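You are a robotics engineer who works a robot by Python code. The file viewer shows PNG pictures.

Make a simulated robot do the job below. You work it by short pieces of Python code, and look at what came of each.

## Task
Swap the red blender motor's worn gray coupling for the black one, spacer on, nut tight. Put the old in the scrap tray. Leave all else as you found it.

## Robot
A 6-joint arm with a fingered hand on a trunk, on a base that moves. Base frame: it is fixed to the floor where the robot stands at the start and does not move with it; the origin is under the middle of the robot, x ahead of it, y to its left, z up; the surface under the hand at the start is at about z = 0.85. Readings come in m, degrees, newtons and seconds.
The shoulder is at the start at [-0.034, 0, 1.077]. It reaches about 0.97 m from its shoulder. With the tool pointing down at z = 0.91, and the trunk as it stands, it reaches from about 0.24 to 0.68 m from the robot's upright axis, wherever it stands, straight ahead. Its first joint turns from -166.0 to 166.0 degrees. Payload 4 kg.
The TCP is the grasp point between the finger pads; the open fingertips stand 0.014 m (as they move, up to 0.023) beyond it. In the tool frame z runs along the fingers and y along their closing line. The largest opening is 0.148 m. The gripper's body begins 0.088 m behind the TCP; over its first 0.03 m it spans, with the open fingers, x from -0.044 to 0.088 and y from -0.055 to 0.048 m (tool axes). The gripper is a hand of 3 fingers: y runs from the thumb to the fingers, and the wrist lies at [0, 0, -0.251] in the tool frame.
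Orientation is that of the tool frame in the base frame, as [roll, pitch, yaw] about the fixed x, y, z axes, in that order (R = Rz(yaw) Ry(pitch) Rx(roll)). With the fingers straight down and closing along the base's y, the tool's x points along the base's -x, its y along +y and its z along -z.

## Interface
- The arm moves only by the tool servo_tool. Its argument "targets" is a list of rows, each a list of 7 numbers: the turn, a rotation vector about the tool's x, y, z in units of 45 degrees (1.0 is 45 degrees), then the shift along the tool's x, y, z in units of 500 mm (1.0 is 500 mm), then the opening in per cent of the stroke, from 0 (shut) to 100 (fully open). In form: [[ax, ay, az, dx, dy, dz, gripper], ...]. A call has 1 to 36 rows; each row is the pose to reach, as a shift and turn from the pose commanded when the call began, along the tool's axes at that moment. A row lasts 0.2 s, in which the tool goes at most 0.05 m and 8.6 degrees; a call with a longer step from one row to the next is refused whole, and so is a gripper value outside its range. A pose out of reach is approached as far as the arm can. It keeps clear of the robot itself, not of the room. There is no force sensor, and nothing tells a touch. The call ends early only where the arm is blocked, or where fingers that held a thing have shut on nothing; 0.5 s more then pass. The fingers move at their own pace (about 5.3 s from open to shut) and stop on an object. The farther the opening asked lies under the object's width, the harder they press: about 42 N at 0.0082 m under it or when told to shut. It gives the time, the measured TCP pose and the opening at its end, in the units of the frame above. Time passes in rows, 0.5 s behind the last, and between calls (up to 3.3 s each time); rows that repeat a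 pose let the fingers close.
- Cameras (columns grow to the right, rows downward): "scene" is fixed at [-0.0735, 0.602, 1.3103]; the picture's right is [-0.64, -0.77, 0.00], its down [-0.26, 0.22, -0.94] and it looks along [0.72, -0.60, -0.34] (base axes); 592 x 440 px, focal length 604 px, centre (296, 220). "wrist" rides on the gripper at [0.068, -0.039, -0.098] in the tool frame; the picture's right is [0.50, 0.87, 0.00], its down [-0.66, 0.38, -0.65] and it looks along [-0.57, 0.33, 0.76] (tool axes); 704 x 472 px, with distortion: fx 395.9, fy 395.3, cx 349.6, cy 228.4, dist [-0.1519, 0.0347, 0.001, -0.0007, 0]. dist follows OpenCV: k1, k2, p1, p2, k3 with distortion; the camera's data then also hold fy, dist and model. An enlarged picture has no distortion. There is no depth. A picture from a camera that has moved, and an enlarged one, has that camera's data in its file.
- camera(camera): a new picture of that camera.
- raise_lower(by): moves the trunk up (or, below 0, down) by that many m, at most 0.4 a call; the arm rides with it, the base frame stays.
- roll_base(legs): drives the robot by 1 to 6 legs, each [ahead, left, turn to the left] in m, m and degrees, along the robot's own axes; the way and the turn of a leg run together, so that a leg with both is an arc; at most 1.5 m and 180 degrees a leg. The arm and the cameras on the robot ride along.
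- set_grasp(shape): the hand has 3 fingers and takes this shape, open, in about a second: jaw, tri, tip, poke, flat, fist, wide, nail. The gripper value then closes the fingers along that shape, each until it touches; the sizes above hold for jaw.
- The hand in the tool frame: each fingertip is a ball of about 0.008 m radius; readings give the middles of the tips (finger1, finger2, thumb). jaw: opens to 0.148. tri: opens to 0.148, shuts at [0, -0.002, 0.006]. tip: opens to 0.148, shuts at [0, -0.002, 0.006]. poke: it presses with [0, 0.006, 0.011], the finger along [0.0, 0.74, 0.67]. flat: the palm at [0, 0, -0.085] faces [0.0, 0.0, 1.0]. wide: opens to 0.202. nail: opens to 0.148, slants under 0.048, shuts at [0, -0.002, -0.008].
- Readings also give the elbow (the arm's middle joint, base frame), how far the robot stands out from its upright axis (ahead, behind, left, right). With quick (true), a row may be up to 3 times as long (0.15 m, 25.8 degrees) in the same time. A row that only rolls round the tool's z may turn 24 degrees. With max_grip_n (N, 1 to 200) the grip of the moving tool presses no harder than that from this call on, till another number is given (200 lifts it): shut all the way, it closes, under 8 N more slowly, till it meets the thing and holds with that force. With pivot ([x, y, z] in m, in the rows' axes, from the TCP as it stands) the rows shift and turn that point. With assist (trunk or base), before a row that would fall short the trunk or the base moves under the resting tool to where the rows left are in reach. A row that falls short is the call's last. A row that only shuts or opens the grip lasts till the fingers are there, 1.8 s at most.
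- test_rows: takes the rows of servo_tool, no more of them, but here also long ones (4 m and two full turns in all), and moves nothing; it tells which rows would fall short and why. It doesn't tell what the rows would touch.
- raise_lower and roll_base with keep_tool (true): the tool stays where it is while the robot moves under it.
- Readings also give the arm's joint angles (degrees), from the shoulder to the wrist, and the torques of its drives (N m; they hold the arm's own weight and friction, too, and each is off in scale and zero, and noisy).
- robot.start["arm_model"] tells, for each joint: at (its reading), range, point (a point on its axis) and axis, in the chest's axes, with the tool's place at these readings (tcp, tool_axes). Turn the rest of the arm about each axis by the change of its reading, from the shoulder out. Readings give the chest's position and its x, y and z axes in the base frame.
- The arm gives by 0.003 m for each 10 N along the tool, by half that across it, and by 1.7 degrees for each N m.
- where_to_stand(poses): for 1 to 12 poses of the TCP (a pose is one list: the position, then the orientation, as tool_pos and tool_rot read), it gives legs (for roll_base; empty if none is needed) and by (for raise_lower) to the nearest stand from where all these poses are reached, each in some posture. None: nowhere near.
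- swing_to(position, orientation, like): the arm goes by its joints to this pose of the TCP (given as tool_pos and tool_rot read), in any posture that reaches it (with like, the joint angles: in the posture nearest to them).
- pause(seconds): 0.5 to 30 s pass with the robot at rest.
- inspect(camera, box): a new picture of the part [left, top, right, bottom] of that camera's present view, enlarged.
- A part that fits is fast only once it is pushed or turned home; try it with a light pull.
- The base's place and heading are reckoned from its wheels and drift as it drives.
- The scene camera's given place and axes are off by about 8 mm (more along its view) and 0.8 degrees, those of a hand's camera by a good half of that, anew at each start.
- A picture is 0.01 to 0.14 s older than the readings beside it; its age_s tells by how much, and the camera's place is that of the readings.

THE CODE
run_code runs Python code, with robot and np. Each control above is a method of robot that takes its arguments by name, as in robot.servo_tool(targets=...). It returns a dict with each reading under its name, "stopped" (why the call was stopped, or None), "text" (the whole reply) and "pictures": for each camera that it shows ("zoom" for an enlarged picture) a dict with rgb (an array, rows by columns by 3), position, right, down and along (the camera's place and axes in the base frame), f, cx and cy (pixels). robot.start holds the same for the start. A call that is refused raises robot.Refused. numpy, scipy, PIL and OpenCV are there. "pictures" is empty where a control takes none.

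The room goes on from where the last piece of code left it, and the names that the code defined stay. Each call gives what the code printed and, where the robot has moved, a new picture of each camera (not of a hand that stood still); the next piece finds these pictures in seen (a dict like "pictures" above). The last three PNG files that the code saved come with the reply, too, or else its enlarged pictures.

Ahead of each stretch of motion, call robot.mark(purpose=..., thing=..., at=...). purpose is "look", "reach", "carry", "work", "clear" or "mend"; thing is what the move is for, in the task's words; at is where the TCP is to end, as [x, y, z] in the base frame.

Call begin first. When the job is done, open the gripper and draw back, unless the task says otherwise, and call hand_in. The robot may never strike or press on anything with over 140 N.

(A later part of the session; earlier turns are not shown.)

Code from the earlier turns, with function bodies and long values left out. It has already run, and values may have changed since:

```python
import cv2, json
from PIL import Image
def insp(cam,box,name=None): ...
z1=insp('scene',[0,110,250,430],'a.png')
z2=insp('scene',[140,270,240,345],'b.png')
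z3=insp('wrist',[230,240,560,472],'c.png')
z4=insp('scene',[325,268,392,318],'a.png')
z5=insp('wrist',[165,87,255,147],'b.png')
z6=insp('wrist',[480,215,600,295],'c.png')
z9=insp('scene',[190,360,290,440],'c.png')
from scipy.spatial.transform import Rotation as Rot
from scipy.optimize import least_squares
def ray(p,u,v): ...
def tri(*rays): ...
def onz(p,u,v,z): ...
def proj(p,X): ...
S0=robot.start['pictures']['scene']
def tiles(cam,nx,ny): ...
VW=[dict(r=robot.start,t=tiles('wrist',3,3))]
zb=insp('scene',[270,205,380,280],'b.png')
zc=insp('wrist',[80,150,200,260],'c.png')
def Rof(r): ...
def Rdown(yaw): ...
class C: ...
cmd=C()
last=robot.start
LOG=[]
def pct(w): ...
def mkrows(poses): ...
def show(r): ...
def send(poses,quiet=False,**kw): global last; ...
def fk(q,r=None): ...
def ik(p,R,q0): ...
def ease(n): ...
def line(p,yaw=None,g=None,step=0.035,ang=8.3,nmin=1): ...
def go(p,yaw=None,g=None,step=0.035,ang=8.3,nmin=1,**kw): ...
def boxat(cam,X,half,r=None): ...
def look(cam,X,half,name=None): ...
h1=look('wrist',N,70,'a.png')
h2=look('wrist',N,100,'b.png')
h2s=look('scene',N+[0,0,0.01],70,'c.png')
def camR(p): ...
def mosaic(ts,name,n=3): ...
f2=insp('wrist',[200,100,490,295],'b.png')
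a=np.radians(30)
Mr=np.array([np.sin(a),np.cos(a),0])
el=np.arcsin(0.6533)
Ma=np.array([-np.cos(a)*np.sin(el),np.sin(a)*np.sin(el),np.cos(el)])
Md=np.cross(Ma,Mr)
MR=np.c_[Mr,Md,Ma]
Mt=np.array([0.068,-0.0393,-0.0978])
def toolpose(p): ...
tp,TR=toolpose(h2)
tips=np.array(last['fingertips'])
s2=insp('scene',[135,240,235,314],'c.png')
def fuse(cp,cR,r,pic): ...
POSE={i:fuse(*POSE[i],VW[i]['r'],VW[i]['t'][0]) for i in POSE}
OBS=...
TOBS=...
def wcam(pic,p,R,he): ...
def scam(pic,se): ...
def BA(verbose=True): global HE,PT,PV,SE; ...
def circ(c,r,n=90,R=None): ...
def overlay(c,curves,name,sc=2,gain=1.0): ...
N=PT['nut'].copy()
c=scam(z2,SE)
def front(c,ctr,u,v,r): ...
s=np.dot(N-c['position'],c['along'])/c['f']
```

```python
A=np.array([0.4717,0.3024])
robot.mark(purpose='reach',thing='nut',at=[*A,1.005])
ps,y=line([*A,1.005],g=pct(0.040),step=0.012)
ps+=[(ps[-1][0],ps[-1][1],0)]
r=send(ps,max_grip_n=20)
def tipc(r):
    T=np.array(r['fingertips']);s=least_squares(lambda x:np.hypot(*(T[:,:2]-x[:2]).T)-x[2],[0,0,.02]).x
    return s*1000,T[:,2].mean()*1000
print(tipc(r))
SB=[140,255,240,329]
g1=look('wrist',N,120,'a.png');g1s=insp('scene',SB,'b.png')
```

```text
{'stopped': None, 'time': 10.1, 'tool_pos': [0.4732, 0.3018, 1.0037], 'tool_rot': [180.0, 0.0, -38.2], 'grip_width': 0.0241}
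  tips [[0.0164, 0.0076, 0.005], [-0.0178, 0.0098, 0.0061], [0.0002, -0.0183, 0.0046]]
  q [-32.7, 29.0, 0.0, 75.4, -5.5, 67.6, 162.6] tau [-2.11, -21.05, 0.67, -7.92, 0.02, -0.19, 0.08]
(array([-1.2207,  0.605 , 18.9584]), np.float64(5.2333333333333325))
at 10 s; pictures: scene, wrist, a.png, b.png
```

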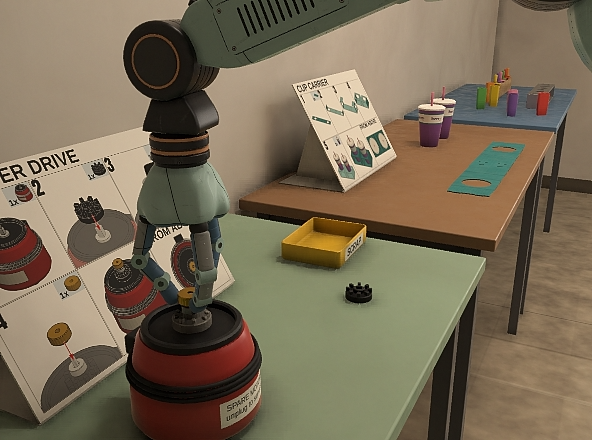

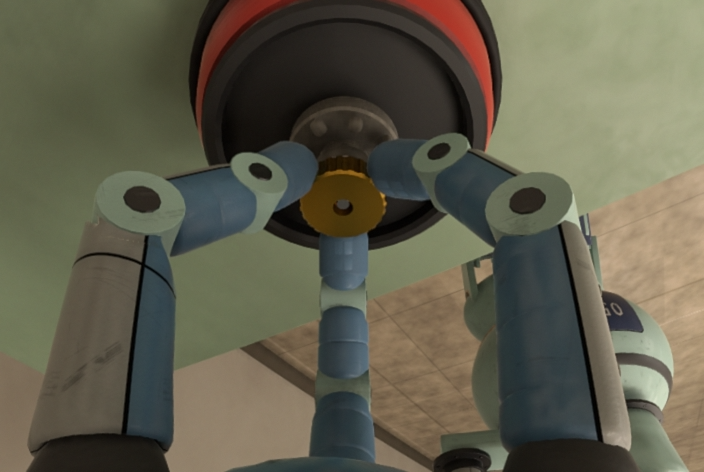

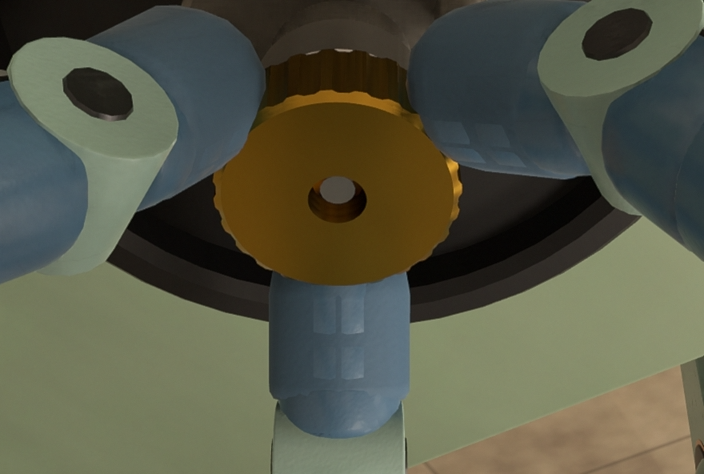

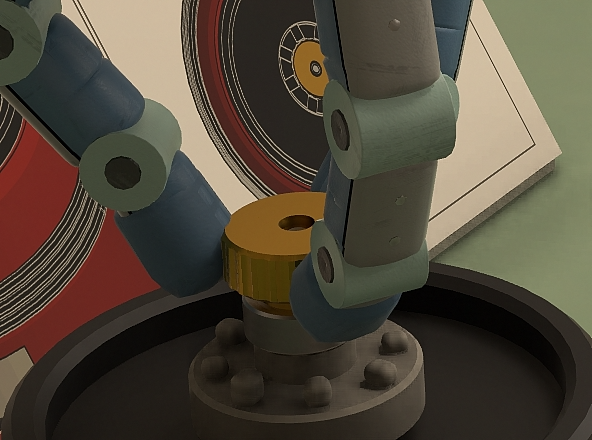

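```python
POSE[3]=fuse(cmd.p,cmd.R,last,g1);print(POSE[3][0],toolpose(g1)[0],cmd.p, fk(last['joint angles'])[0])
OBS.append(('nut',3,g1,337.5,200,1));BA()
I=Rot.identity()
def tcam(pic): return wcam(pic,[0,0,0],I,HE)
print('nut in tool',PV[3][1].inv().apply(PT['nut']-PV[3][0]),PV[3][0])
T=PV[3][0]+PV[3][1].apply(last['fingertips']);print(T)
c=scam(g1s,SE);overlay(c,[circ(t,.008,40,Rot.from_matrix(camR(c))) for t in T],'a.png')
for L in LOG: print(L[0],L[3]['tool_pos'],fk(L[3]['joint angles'],L[3])[0],L[3]['chest position'])
```

```text
[0.4727 0.3019 1.0045] [0.4742 0.3012 1.0043] [0.4717 0.3024 1.005 ] [0.4729 0.3008 1.0052]
cost 6.751458220343993 HE [ 0.0006  0.0021 -0.0018 -0.0054 -0.0067  0.0015] [0.0007 0.0006 0.0013 0.0021 0.0023 0.003 ] 
SE [ 0.0064 -0.0073 -0.0047 -0.0019  0.0004  0.0068]
[ 0.  -0.  -0.  -0.   0.1 -0.1 -0.1 -0.1  0.  -0.1 -0.1  0.   0.   0.1 -0.1 -0.2 -0.4  1.2  0.5  0.7  0.1  0.1  0.1 -0.2  0.  -0.7 -0.2 -0.2 -0.
  0.2  0.2  0.2 -0.   0.1  0.1  0.1 -0.   0.1  0.   0.  -0.   0.  -0.6  0.6 -0.1 -0.2  0.7  1.2  0.9  0.4 -0.3 -0.2]
blk [ 0.5542 -0.0506  0.8696] [0.0011 0.0011 0.0017]
cc [0.6725 0.2058 0.8644] [0.0012 0.0009 0.0018]
dn [0.6983 0.29   0.9616] [0.0013 0.001  0.0013]
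fa [0.7245 0.1558 0.907 ] [0.0016 0.001  0.0017]
nut [0.4719 0.3021 1.0045] [0.0004 0.0005 0.0008]
sc [0.7291 0.0753 0.8553] [0.0021 0.0012 0.0022]
tr1 [ 0.7583 -0.0527  0.8854] [0.0068 0.0035 0.0053]
tr2 [ 0.6559 -0.1018  0.8861] [0.0056 0.0034 0.0053]
nut in tool [-0.0006  0.0003  0.    ] [0.4726 0.302  1.0046]
[[0.4808 0.2859 0.9996]
 [0.4526 0.3053 0.9985]
 [0.4841 0.3162 1.    ]]
[0.4655 0.277  1.1   ] [0.4664, 0.2758, 1.0978] [0.466  0.2758 1.0995] [-0.0638, -0.0016, 1.0829]
[0.4727 0.2995 1.035 ] [0.4734, 0.2994, 1.0342] [0.4738 0.297  1.0341] [-0.0638, -0.0015, 1.0829]
[0.4717 0.3024 1.005 ] [0.4732, 0.3018, 1.0037] [0.4729 0.3008 1.0052] [-0.0636, -0.0015, 1.0829]
at 10 s; pictures: a.png
```

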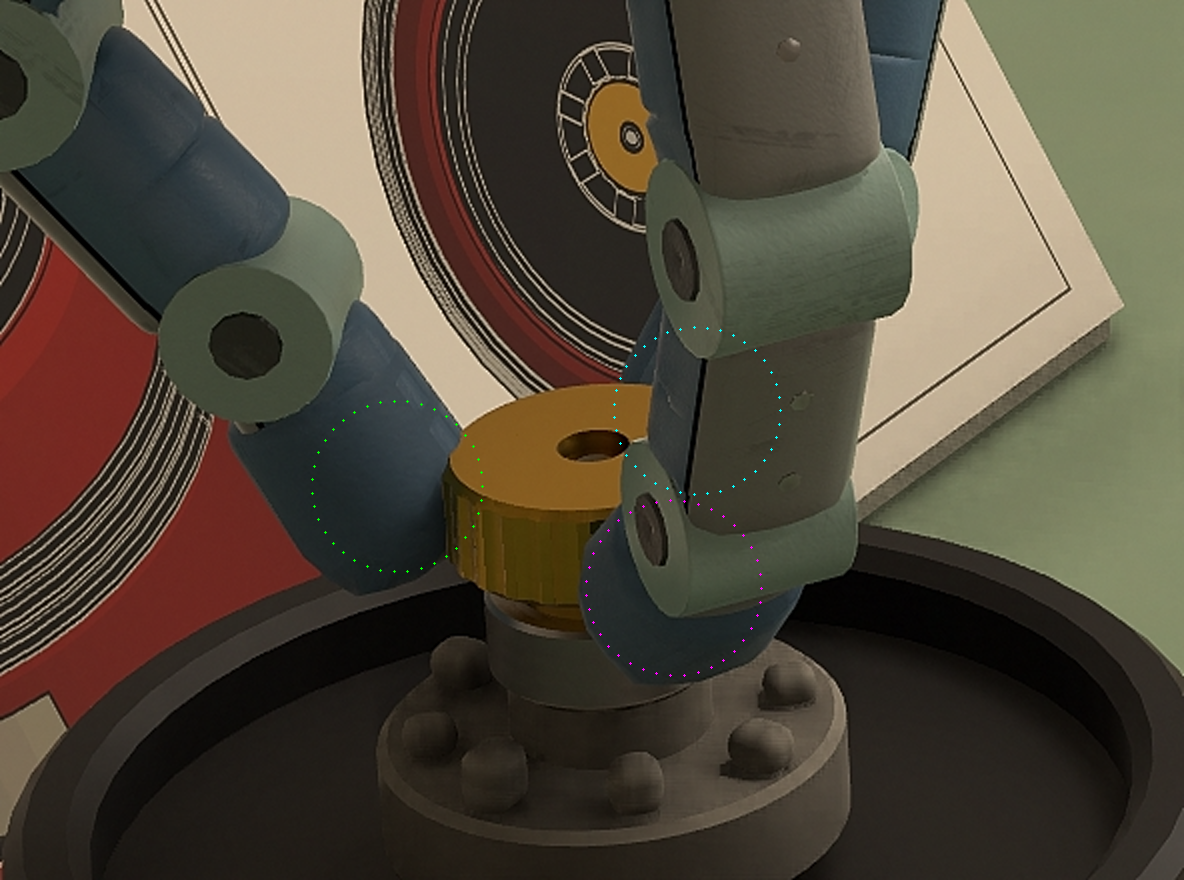

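```python
A=np.array([0.4709,0.3026])
robot.mark(purpose='work',thing='nut',at=[*A,1.005])
MB=[110,280,290,440]
m0=insp('scene',MB)
r=go([*A,1.005],yaw=cmd.yaw+24,ang=7)
print(tipc(r))
g2=look('wrist',N,120,'a.png');g2s=insp('scene',SB,'b.png')
l2=insp('scene',[190,360,290,440],'c.png')
def shift(a,b,box):
    x0,y0,x1,y1=box
    ga=cv2.cvtColor(a['rgb'],cv2.COLOR_RGB2GRAY).astype(np.float32);gb=cv2.cvtColor(b['rgb'],cv2.COLOR_RGB2GRAY).astype(np.float32)
    m=cv2.matchTemplate(gb,ga[y0:y1,x0:x1],cv2.TM_CCOEFF_NORMED);_,mv,_,(x,y)=cv2.minMaxLoc(m)
    def sub(a,b,c): return 0.5*(a-c)/(a-2*b+c)
    try: return round(x+sub(*m[y,x-1:x+2])-x0,2),round(y+sub(*m[y-1:y+2,x])-y0,2),round(mv,3)
    except Exception: return x-x0,y-y0,mv
def motor(): return shift(z9,insp('scene',[190,360,290,440]),(175,200,300,385))
print('label shift px',motor())
```

```text
{'stopped': None, 'time': 11.4, 'tool_pos': [0.4732, 0.3023, 1.0035], 'tool_rot': [-180.0, -0.1, -14.2], 'grip_width': 0.0238}
  tips [[0.0164, 0.0076, 0.005], [-0.0185, 0.009, 0.0044], [0.0002, -0.0183, 0.0046]]
  q [-32.7, 28.9, 0.0, 75.7, -5.6, 67.3, 138.8] tau [-1.82, -20.63, 0.39, -6.36, 0.17, 0.53, 0.13]
(array([-1.3553,  0.6892, 19.0528]), np.float64(4.666666666666667))
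label shift px (np.float32(0.0), np.float32(0.01), 0.998)
at 11 s; pictures: scene, wrist, a.png, b.png, c.png
```

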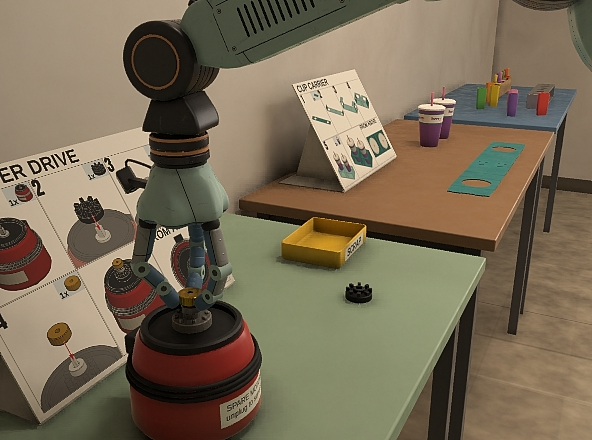

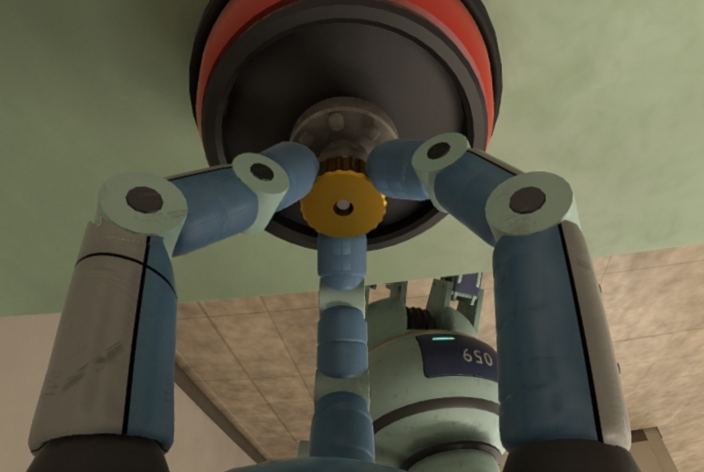

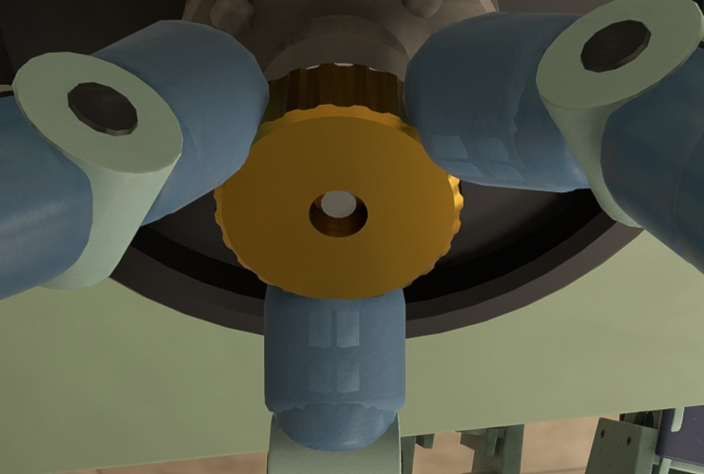

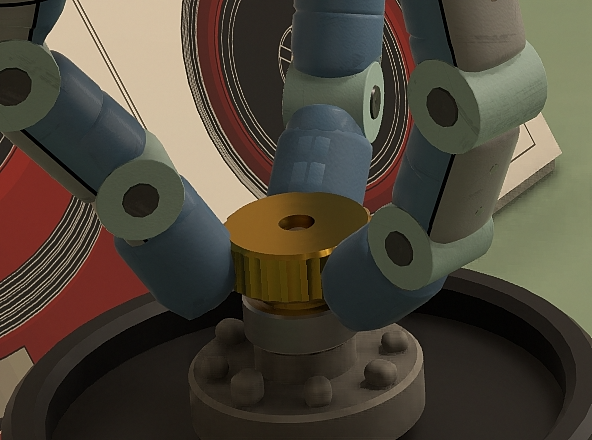

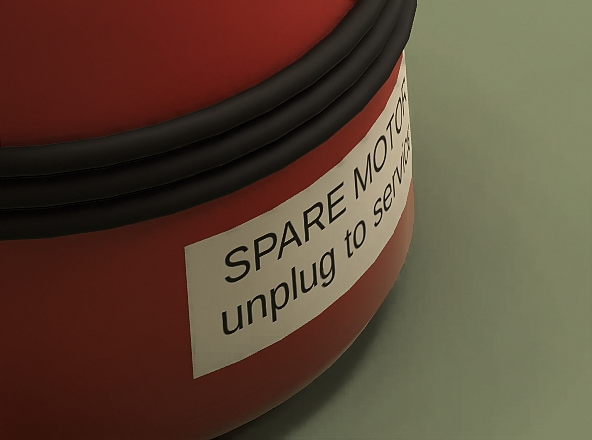

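```python
def rect(c,ctr,half,n=500,flip=False):
    t=np.linspace(-half,half,n);X,Y=np.meshgrid(t,t if flip else -t)
    P=np.c_[X.ravel()+ctr[0],Y.ravel()+ctr[1],np.full(n*n,ctr[2])];uv=proj(c,P).astype(np.float32)
    return cv2.remap(c['rgb'],uv[:,0].reshape(n,n),uv[:,1].reshape(n,n),cv2.INTER_CUBIC)
ims=[rect(tcam(g),[0,0,0.0008],.018,flip=True) for g in (g1,g2)]
Image.fromarray(np.hstack(ims+[(ims[0]//2+ims[1]//2)])).save('a.png')
print(shift(g1s,g2s,(270,205,322,240)))
```

```text
(np.float32(0.16), np.float32(-0.17), 0.824)
at 11 s; pictures: a.png
```

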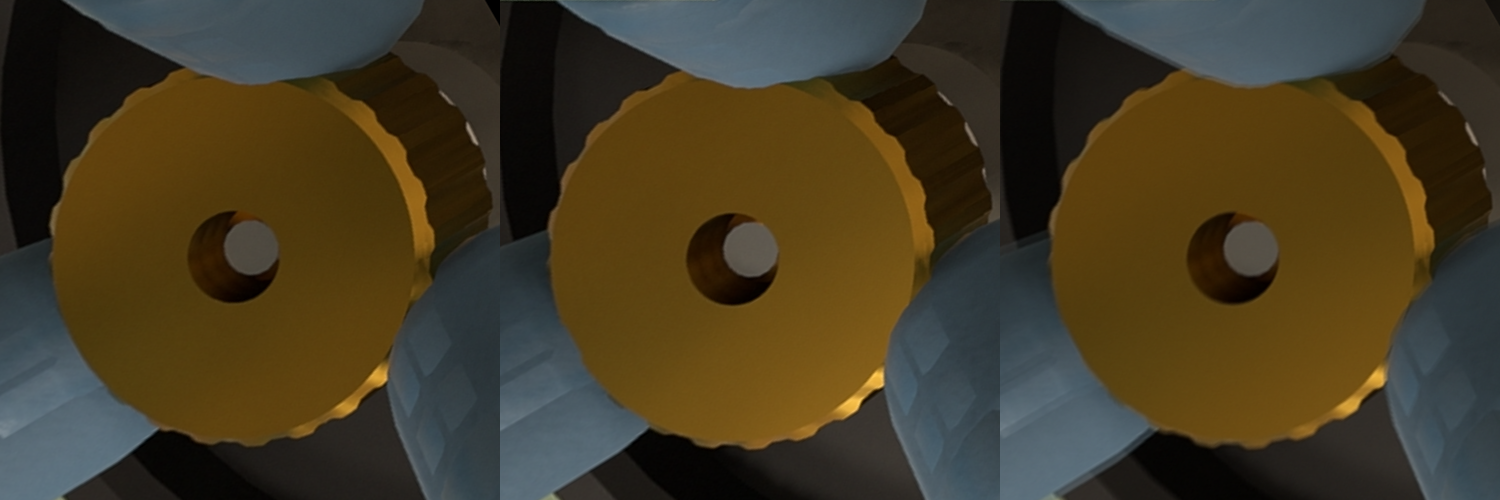

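```python
A=np.array([0.4705,0.3027])
def spin(dyaw,dz=0,off=(0,0),g=None,ang=23,p0=None,y0=None):
    g=cmd.g if g is None else g;y0=cmd.yaw if y0 is None else y0;p0=cmd.p if p0 is None else p0;n=1
    while np.diff(np.r_[0,ease(n)]).max()*abs(dyaw)>ang: n+=1
    ps=[]
    for t in ease(n):
        R=Rdown(y0+dyaw*t);ps.append((np.r_[A,p0[2]+dz*t]-R.apply([*off,0]),R,g))
    return ps,y0+dyaw
ps,y=spin(300,0.001,off=(-0.0011,0.0005))
try:
    r=send(ps);cmd.yaw=y
    print(tipc(r))
    WB=[230,125,470,286]
    g3=insp('wrist',WB,'a.png');g3s=insp('scene',SB,'b.png');print(motor(),shift(g1s,g3s,(270,205,322,240)))
except robot.Refused as e: print(e)
```

```text
{'stopped': None, 'time': 15.1, 'tool_pos': [0.4741, 0.3012, 1.0058], 'tool_rot': [-179.9, 0.1, -74.1], 'grip_width': 0.0232}
  tips [[0.0142, 0.0108, 0.0052], [-0.018, 0.0096, 0.0059], [0.0001, -0.017, 0.0049]]
  q [-32.6, 28.8, 0.0, 75.7, -5.5, 67.3, -161.6] tau [-2.62, -19.93, 0.66, -6.42, 0.36, 0.47, 0.08]
(array([-1.5692,  1.3223, 18.3982]), np.float64(5.333333333333333))
(np.float32(0.01), np.float32(0.01), 0.998) (np.float32(-0.1), np.float32(-4.3), 0.685)
at 15 s; pictures: scene, wrist, a.png, b.png
```

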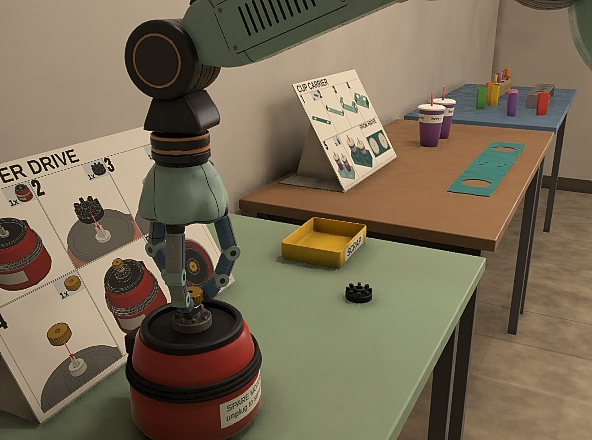

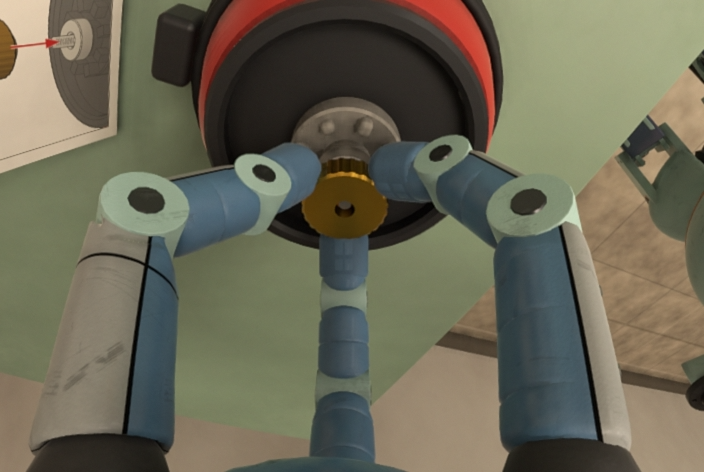

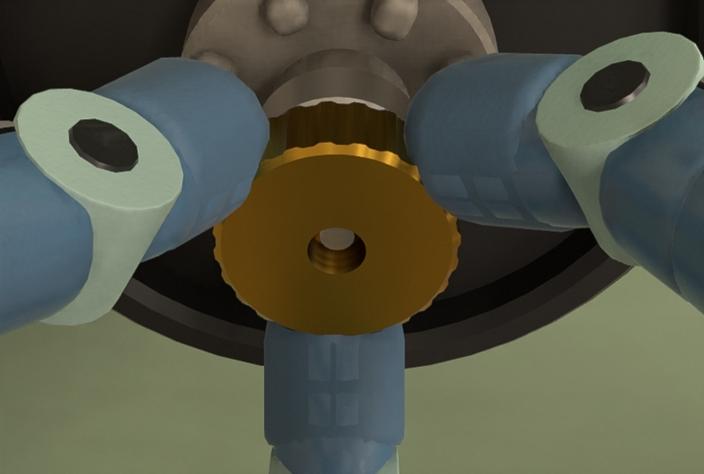

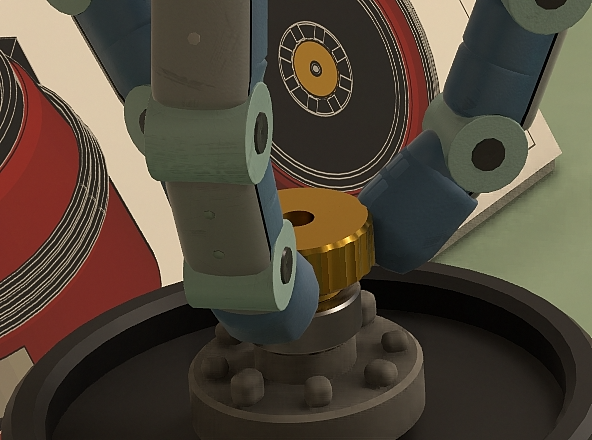

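```python
TURN=324
robot.mark(purpose='work',thing='nut',at=[*A,1.006])
A=np.array([0.4712,0.3030])
ps,y=spin(-162,0,g=pct(0.038));ps=[(cmd.p,cmd.R,pct(0.038))]+ps
r=send(ps);cmd.yaw=y;k1=insp('wrist',WB,'a.png');POSE[4]=fuse(cmd.p,cmd.R,r,k1);K1=(cmd.p.copy(),cmd.R);VW.append(dict(r=r,t=tiles('wrist',3,3)));k1s=insp('scene',SB)
ps,y=spin(-162,0)
r=send(ps);cmd.yaw=y;k2=insp('wrist',WB,'b.png');POSE[5]=fuse(cmd.p,cmd.R,r,k2);K2=(cmd.p.copy(),cmd.R)
k2s=insp('scene',SB,'c.png');print(toolpose(k1)[0],toolpose(k2)[0],cmd.p)
```

```text
{'stopped': None, 'time': 18.6, 'tool_pos': [0.4722, 0.3032, 1.0054], 'tool_rot': [179.9, 0.0, 123.6], 'grip_width': 0.0385}
  tips [[0.0229, 0.0139, 0.0059], [-0.0236, 0.0131, 0.0063], [-0.0001, -0.027, 0.0055]]
  q [-32.9, 28.9, 0.0, 75.6, -5.7, 67.5, 1.1] tau [-1.85, -20.1, 0.29, -7.68, 0.0, -0.13, 0.13]
{'stopped': None, 'time': 21.0, 'tool_pos': [0.4727, 0.3028, 1.0052], 'tool_rot': [-179.8, 0.1, -38.1], 'grip_width': 0.0385}
  tips [[0.0229, 0.0139, 0.0059], [-0.0236, 0.0131, 0.0063], [-0.0001, -0.027, 0.0055]]
  q [-32.7, 28.9, 0.0, 75.6, -5.5, 67.4, 162.5] tau [-1.71, -20.2, 0.56, -7.72, -0.01, -0.17, 0.11]
[0.4723 0.3029 1.0056] [0.473  0.3018 1.0061] [0.4712 0.303  1.006 ]
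at 21 s; pictures: scene, wrist, a.png, b.png, c.png
```

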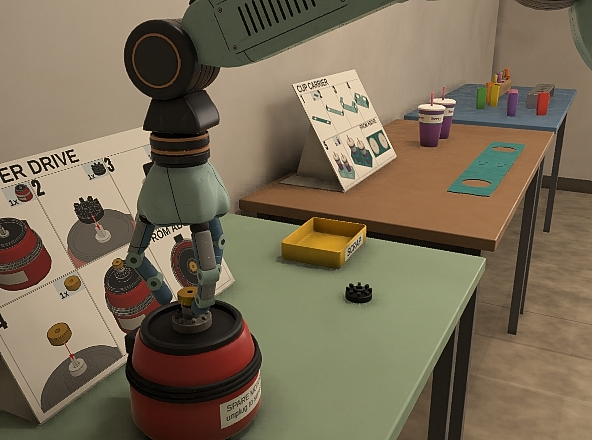

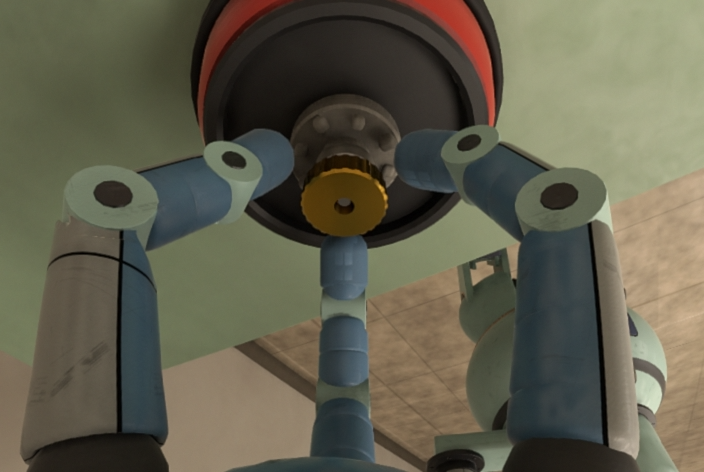

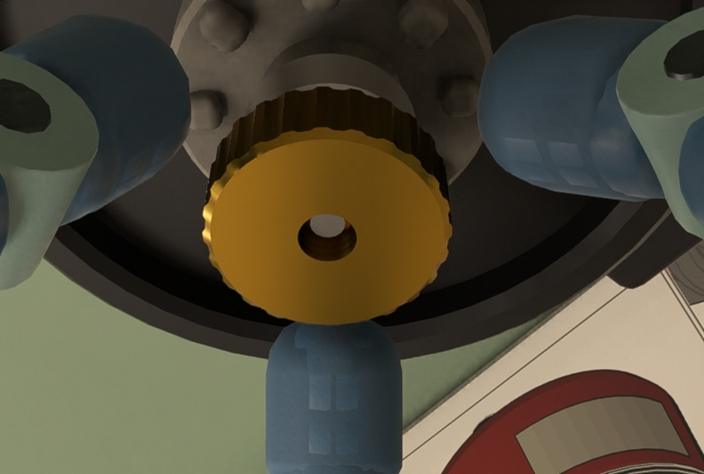

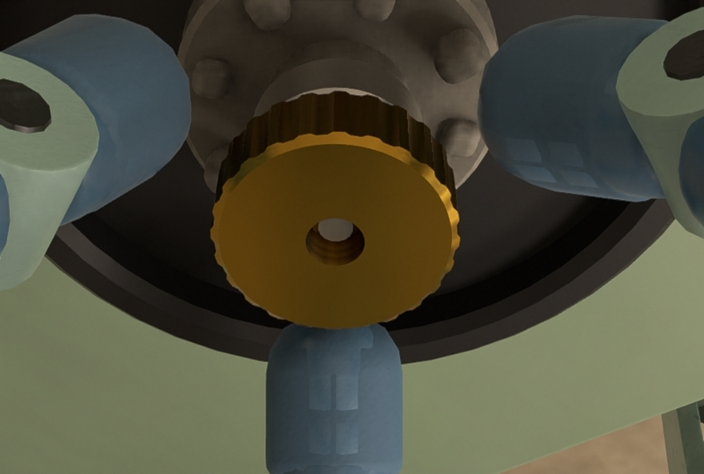

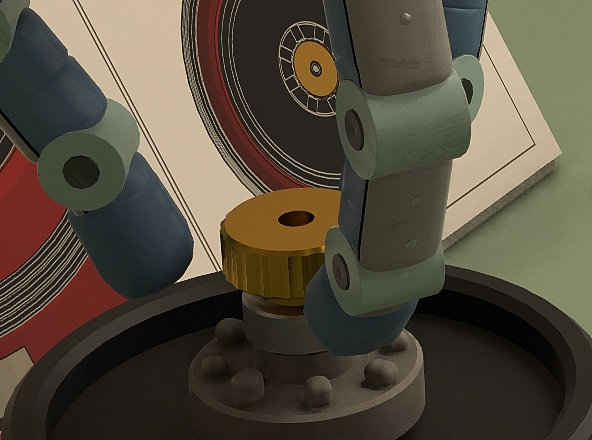

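```python
o1=onz(tcam(k1),327.5,237.5,0.0003)[:2];o2=onz(tcam(k2),335,241.5,0.0003)[:2]
M=np.r_[np.c_[K1[1].inv().as_matrix()[:2,:2],np.eye(2)],np.c_[K2[1].inv().as_matrix()[:2,:2],np.eye(2)]]
sol=np.linalg.solve(M,np.r_[o1,o2]);print(o1*1e3,o2*1e3,'axis corr, cam bias mm',sol*1e3)
A=A+sol[:2];print(A)
robot.mark(purpose='work',thing='nut',at=[*A,1.007])
ps,y=spin(324,0.0009,g=0);ps=[(np.r_[A,cmd.p[2]],cmd.R,0)]+ps
r=send(ps[:1],max_grip_n=10);print(tipc(r));g4=insp('wrist',WB,'a.png')
r=send(ps[1:]);cmd.yaw=y;TURN+=324;print(tipc(r))
g5=insp('wrist',WB,'b.png');g5s=insp('scene',SB,'c.png');print(motor(),shift(g3s,g5s,(285,195,340,240)))
```

```text
[ 0.0005 -0.5926] [-0.0762  0.4114] axis corr, cam bias mm [-0.3982 -0.3182  0.0417 -0.0846]
[0.4708 0.3027]
{'stopped': None, 'time': 22.4, 'tool_pos': [0.4723, 0.3028, 1.0051], 'tool_rot': [-179.8, 0.1, -37.9], 'grip_width': 0.0238}
  tips [[0.0172, 0.0093, 0.0048], [-0.0174, 0.01, 0.0059], [-0.0007, -0.0184, 0.0057]]
  q [-32.7, 28.8, 0.0, 75.8, -5.5, 67.3, 162.3] tau [-1.34, -20.37, 0.36, -7.41, -0.22, 0.16, 0.09]
(array([-0.2758,  0.9595, 19.3641]), np.float64(5.466666666666666))
{'stopped': None, 'time': 26.4, 'tool_pos': [0.4726, 0.3027, 1.0059], 'tool_rot': [180.0, 0.1, -74.0], 'grip_width': 0.0234}
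  tips [[0.0172, 0.0099, 0.0047], [-0.0174, 0.01, 0.0059], [-0.0007, -0.0184, 0.0057]]
  q [-32.8, 29.0, 0.0, 75.2, -5.5, 67.9, -161.5] tau [-1.79, -20.18, 0.33, -7.83, -0.08, -0.07, 0.08]
(array([-0.1257,  1.0477, 19.4562]), np.float64(5.4333333333333345))
(np.float32(0.01), np.float32(0.01), 0.998) (np.float32(-1.06), np.float32(-4.08), 0.955)
at 26 s; pictures: scene, wrist, a.png, b.png, c.png
```

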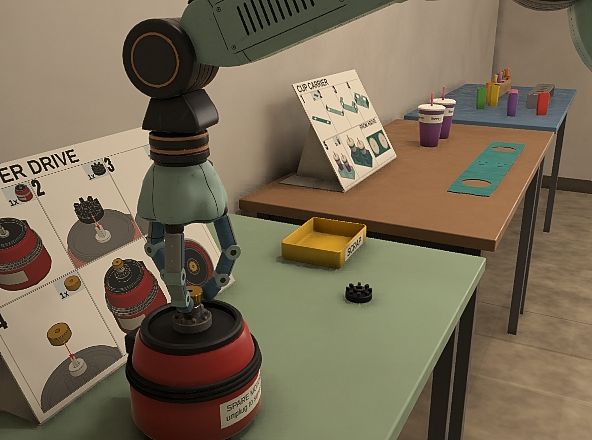

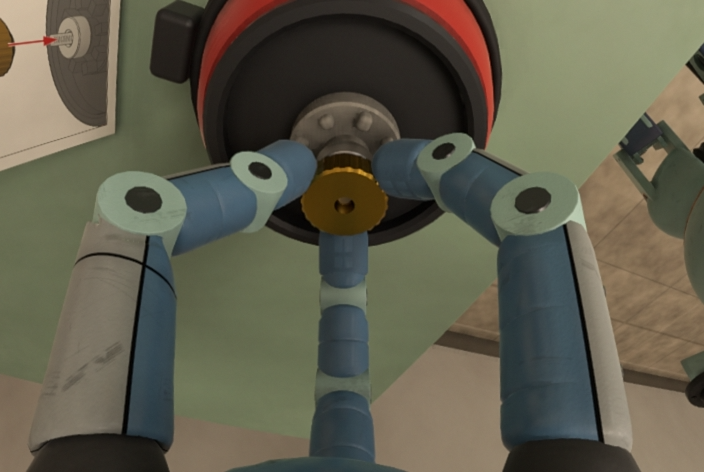

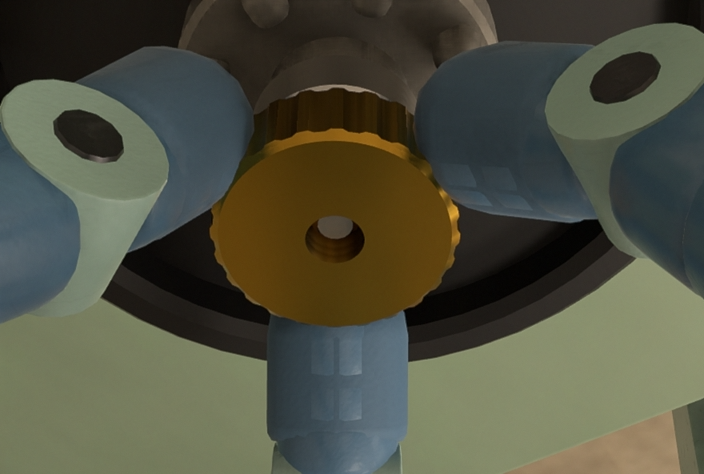

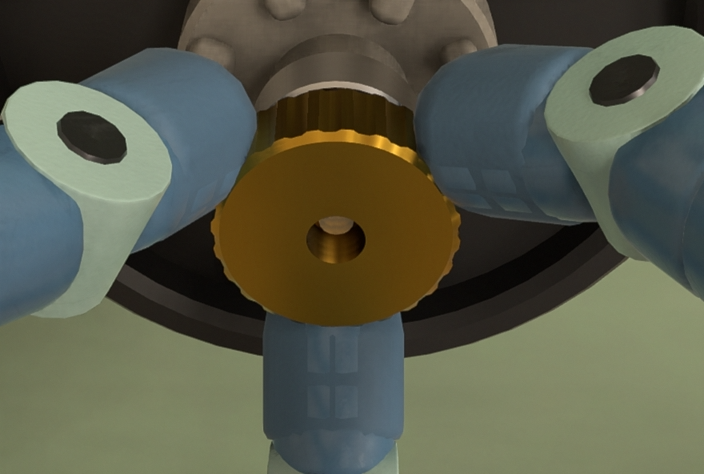

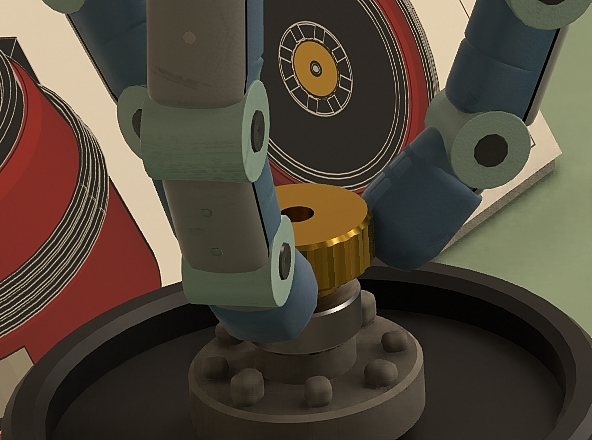

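```python
Y0=-398;Z0=1.005
PXMM=0.188/np.cos(np.radians(26))
prev=g5s;RISE=[0.9,0.86]
def unscrew(extra=0.0006):
    global TURN,prev
    z=Z0+TURN/360*0.001;op=pct(0.037)
    ps=[(cmd.p,cmd.R,op)]
    b,y=spin(Y0-cmd.yaw,z-cmd.p[2],g=op,ang=23.5);ps+=b
    ps+=[(b[-1][0],b[-1][1],0)]
    f,y=spin(324,0.0009+extra,g=0,ang=23.5,p0=b[-1][0],y0=y);ps+=f
    robot.mark(purpose='work',thing='nut',at=[float(x) for x in ps[-1][0]])
    r=send(ps,quiet=True);cmd.yaw=y;TURN+=324
    s=insp('scene',SB,'a.png');w=insp('wrist',WB,'b.png')
    k=int(round((sum(RISE)-0.9)/PXMM));sh=shift(prev,s,(288,183-k,345,240-k));prev=s;RISE.append(-sh[1]*PXMM)
    print(TURN,'rise',round(RISE[-1],2),sh,'w',r['grip_width'],'tau',r['joint torques'],'motor',motor()[:2],'inhand',shift(g5,w,(230,150,440,335)))
    return r['stopped'] is None and abs(RISE[-1]-0.88)<0.2
for i in range(5):
    if not unscrew(): break
```

```text
972 rise 0.85 (np.float32(-0.12), np.float32(-4.06), 0.721) w 0.0214 tau [-1.93, -20.72, 0.5, -8.11, 0.0, -0.25, 0.13] motor (np.float32(0.01), np.float32(0.01)) inhand (np.float32(0.95), np.float32(-6.1), 0.852)
1296 rise 0.89 (np.float32(-0.62), np.float32(-4.26), 0.843) w 0.0236 tau [-2.16, -20.69, 0.49, -7.38, -0.2, -0.3, 0.09] motor (np.float32(0.01), np.float32(0.01)) inhand (np.float32(1.58), np.float32(-4.1), 0.858)
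1620 rise 2.78 (np.float32(-1.15), np.float32(-13.29), 0.731) w 0.0238 tau [-1.28, -19.76, 0.4, -7.9, 0.0, -0.11, 0.09] motor (np.float32(0.01), np.float32(0.01)) inhand (np.float32(-0.15), np.float32(0.89), 0.743)
at 55 s; pictures: scene, wrist, a.png, b.png
```

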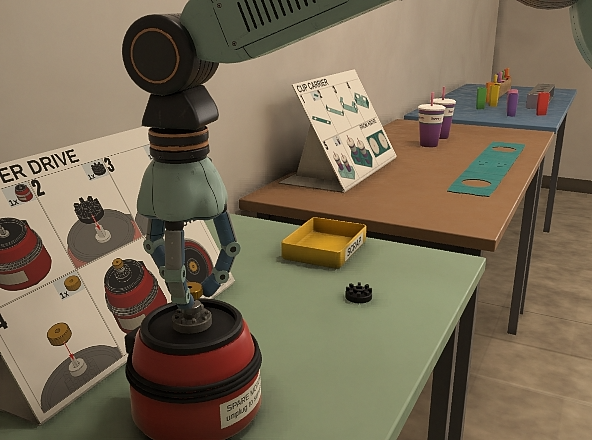

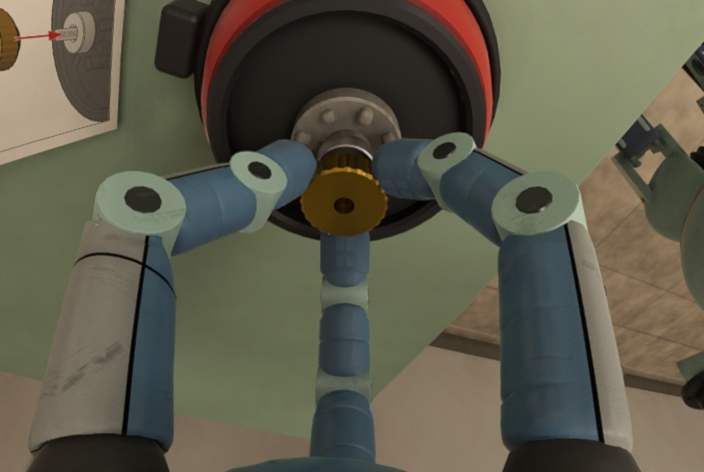

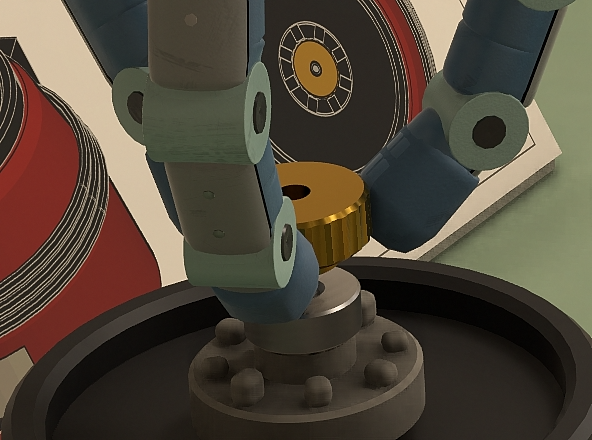

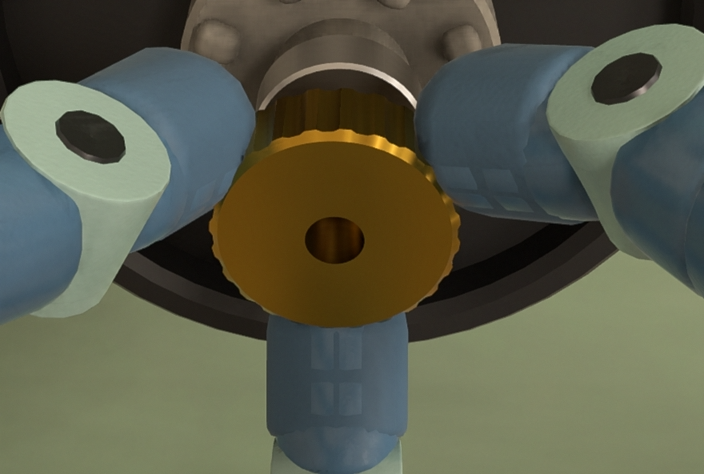

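```python
NUTP=np.array([0.47,0.14])
robot.mark(purpose='carry',thing='nut',at=[*NUTP,0.866])
gF=insp('wrist',WB);gFs=prev
r=go([*A,cmd.p[2]+0.004],step=0.002,nmin=3)
s=insp('scene',SB,'a.png');w=insp('wrist',WB,'b.png');print(shift(gF,w,(230,150,440,335)),shift(prev,s,(288,160,345,220)),motor())
```

```text
{'stopped': None, 'time': 55.9, 'tool_pos': [0.4728, 0.3034, 1.0138], 'tool_rot': [-180.0, 0.0, -74.1], 'grip_width': 0.0238}
  tips [[0.017, 0.0097, 0.005], [-0.017, 0.0099, 0.0063], [-0.0007, -0.0184, 0.0057]]
  q [-32.9, 28.5, 0.0, 74.7, -5.7, 68.7, -161.4] tau [-1.92, -20.62, 0.72, -7.99, -0.02, -0.14, 0.11]
(np.float32(-0.76), np.float32(-0.04), 0.671) (np.float32(-0.41), np.float32(-16.83), 0.944) (np.float32(0.01), np.float32(0.01), 0.998)
at 56 s; pictures: scene, wrist, a.png, b.png
```

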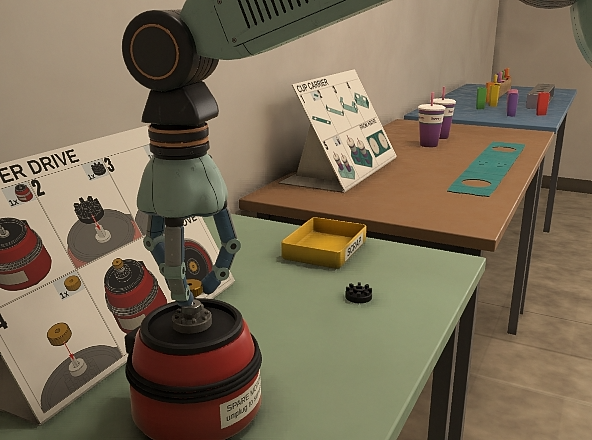

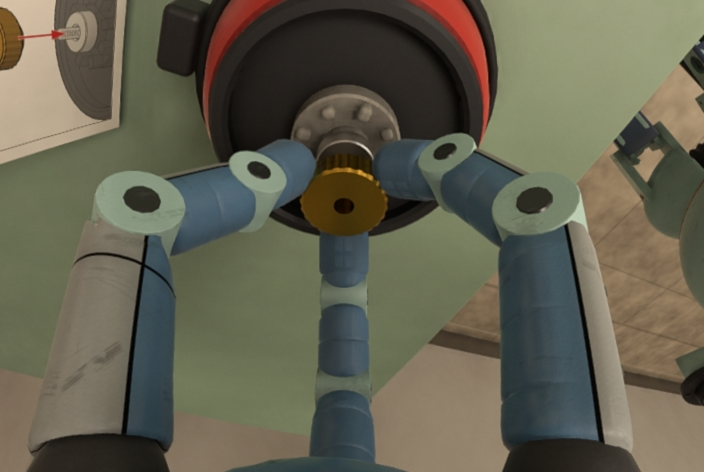

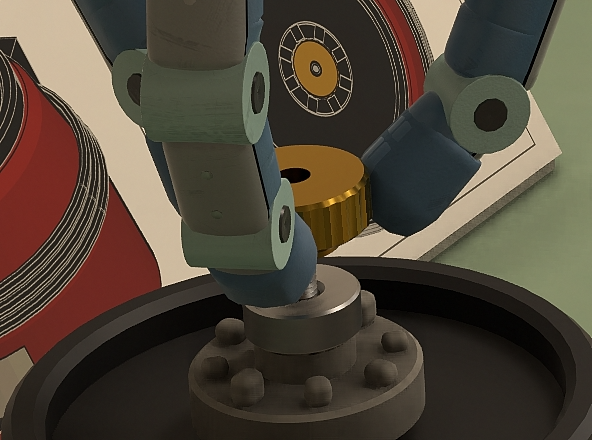

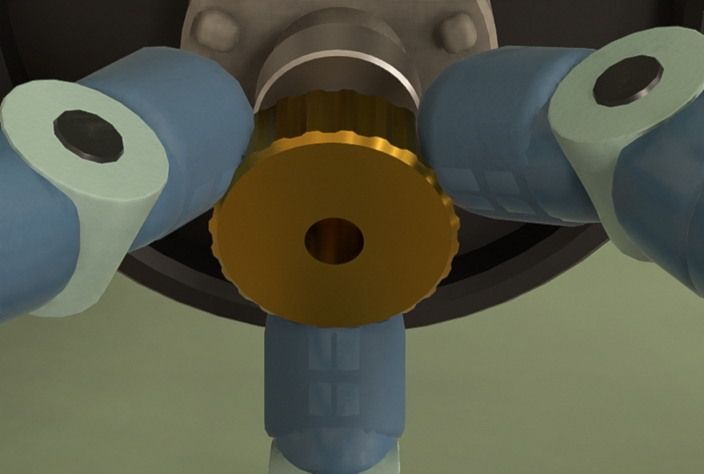

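```python
B=PT['blk'].copy();c=scam(z4,SE);print(np.dot(B-c['position'],c['along'])/c['f'])
for n,u,v,r in [('hub side top',300,201,.0095),('hub bot',300,228,.0095),('disc side top',299,266,.022),('disc bot',298,310,.022),('tooth top',297,223,.0205),('tooth bot',297,256,.0205)]:
    print(n,front(c,B,u,v,r)-B[2],front(c,B,u,v,r))
cw=wcam(z5,*PV[0],HE)
sq=np.array([onz(cw,u,v,B[2]) for u,v in [(300,259),(360,244.5),(390,303),(331,318)]]);print(sq-B)
for i in range(4):
    d=sq[(i+1)%4]-sq[i];print(np.linalg.norm(d),np.degrees(np.arctan2(d[1],d[0]))%90)
sq=np.array([onz(c,u,v,B[2]) for u,v in [(275,161),(326,163),(326,186),(273,183.5)]]);
for i in range(4):
    d=sq[(i+1)%4]-sq[i];print(np.linalg.norm(d),np.degrees(np.arctan2(d[1],d[0]))%90)
cur=[circ(B+[0,0,dz],r) for dz,r in [(0,.0087),(-.007,.0095),(-.007,.0212),(-.017,.022),(0.0,.0205)]]
overlay(c,cur,'a.png',gain=1.8);overlay(cw,cur,'b.png',gain=1.8)
```

```text
0.00018514582808980298
hub side top -0.0010442814406103063 0.8685449386623669
hub bot -0.0065382669927397385 0.8630509531102375
disc side top -0.00796574378649384 0.8616234763164834
disc bot -0.01689493268456077 0.8526942874184165
tooth top -7.188965502946676e-05 0.8695173304479478
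tooth bot -0.006727118939642174 0.8628621011633351
[[-0.0001 -0.0067  0.    ]
 [-0.0067  0.0003  0.    ]
 [ 0.0002  0.0068  0.    ]
 [ 0.0069 -0.0001  0.    ]]
0.009577015243121854 43.46690903843398
0.009438872265695274 43.58479005035284
0.009614533573005731 44.317012656591686
0.00958151407227647 43.365010099058196
0.009440818771259428 45.611694277219954
0.00965834171493372 44.67572071331978
0.009721866875606468 44.62193499940947
0.009499194540993025 42.972715310344384
at 56 s; pictures: a.png, b.png
```

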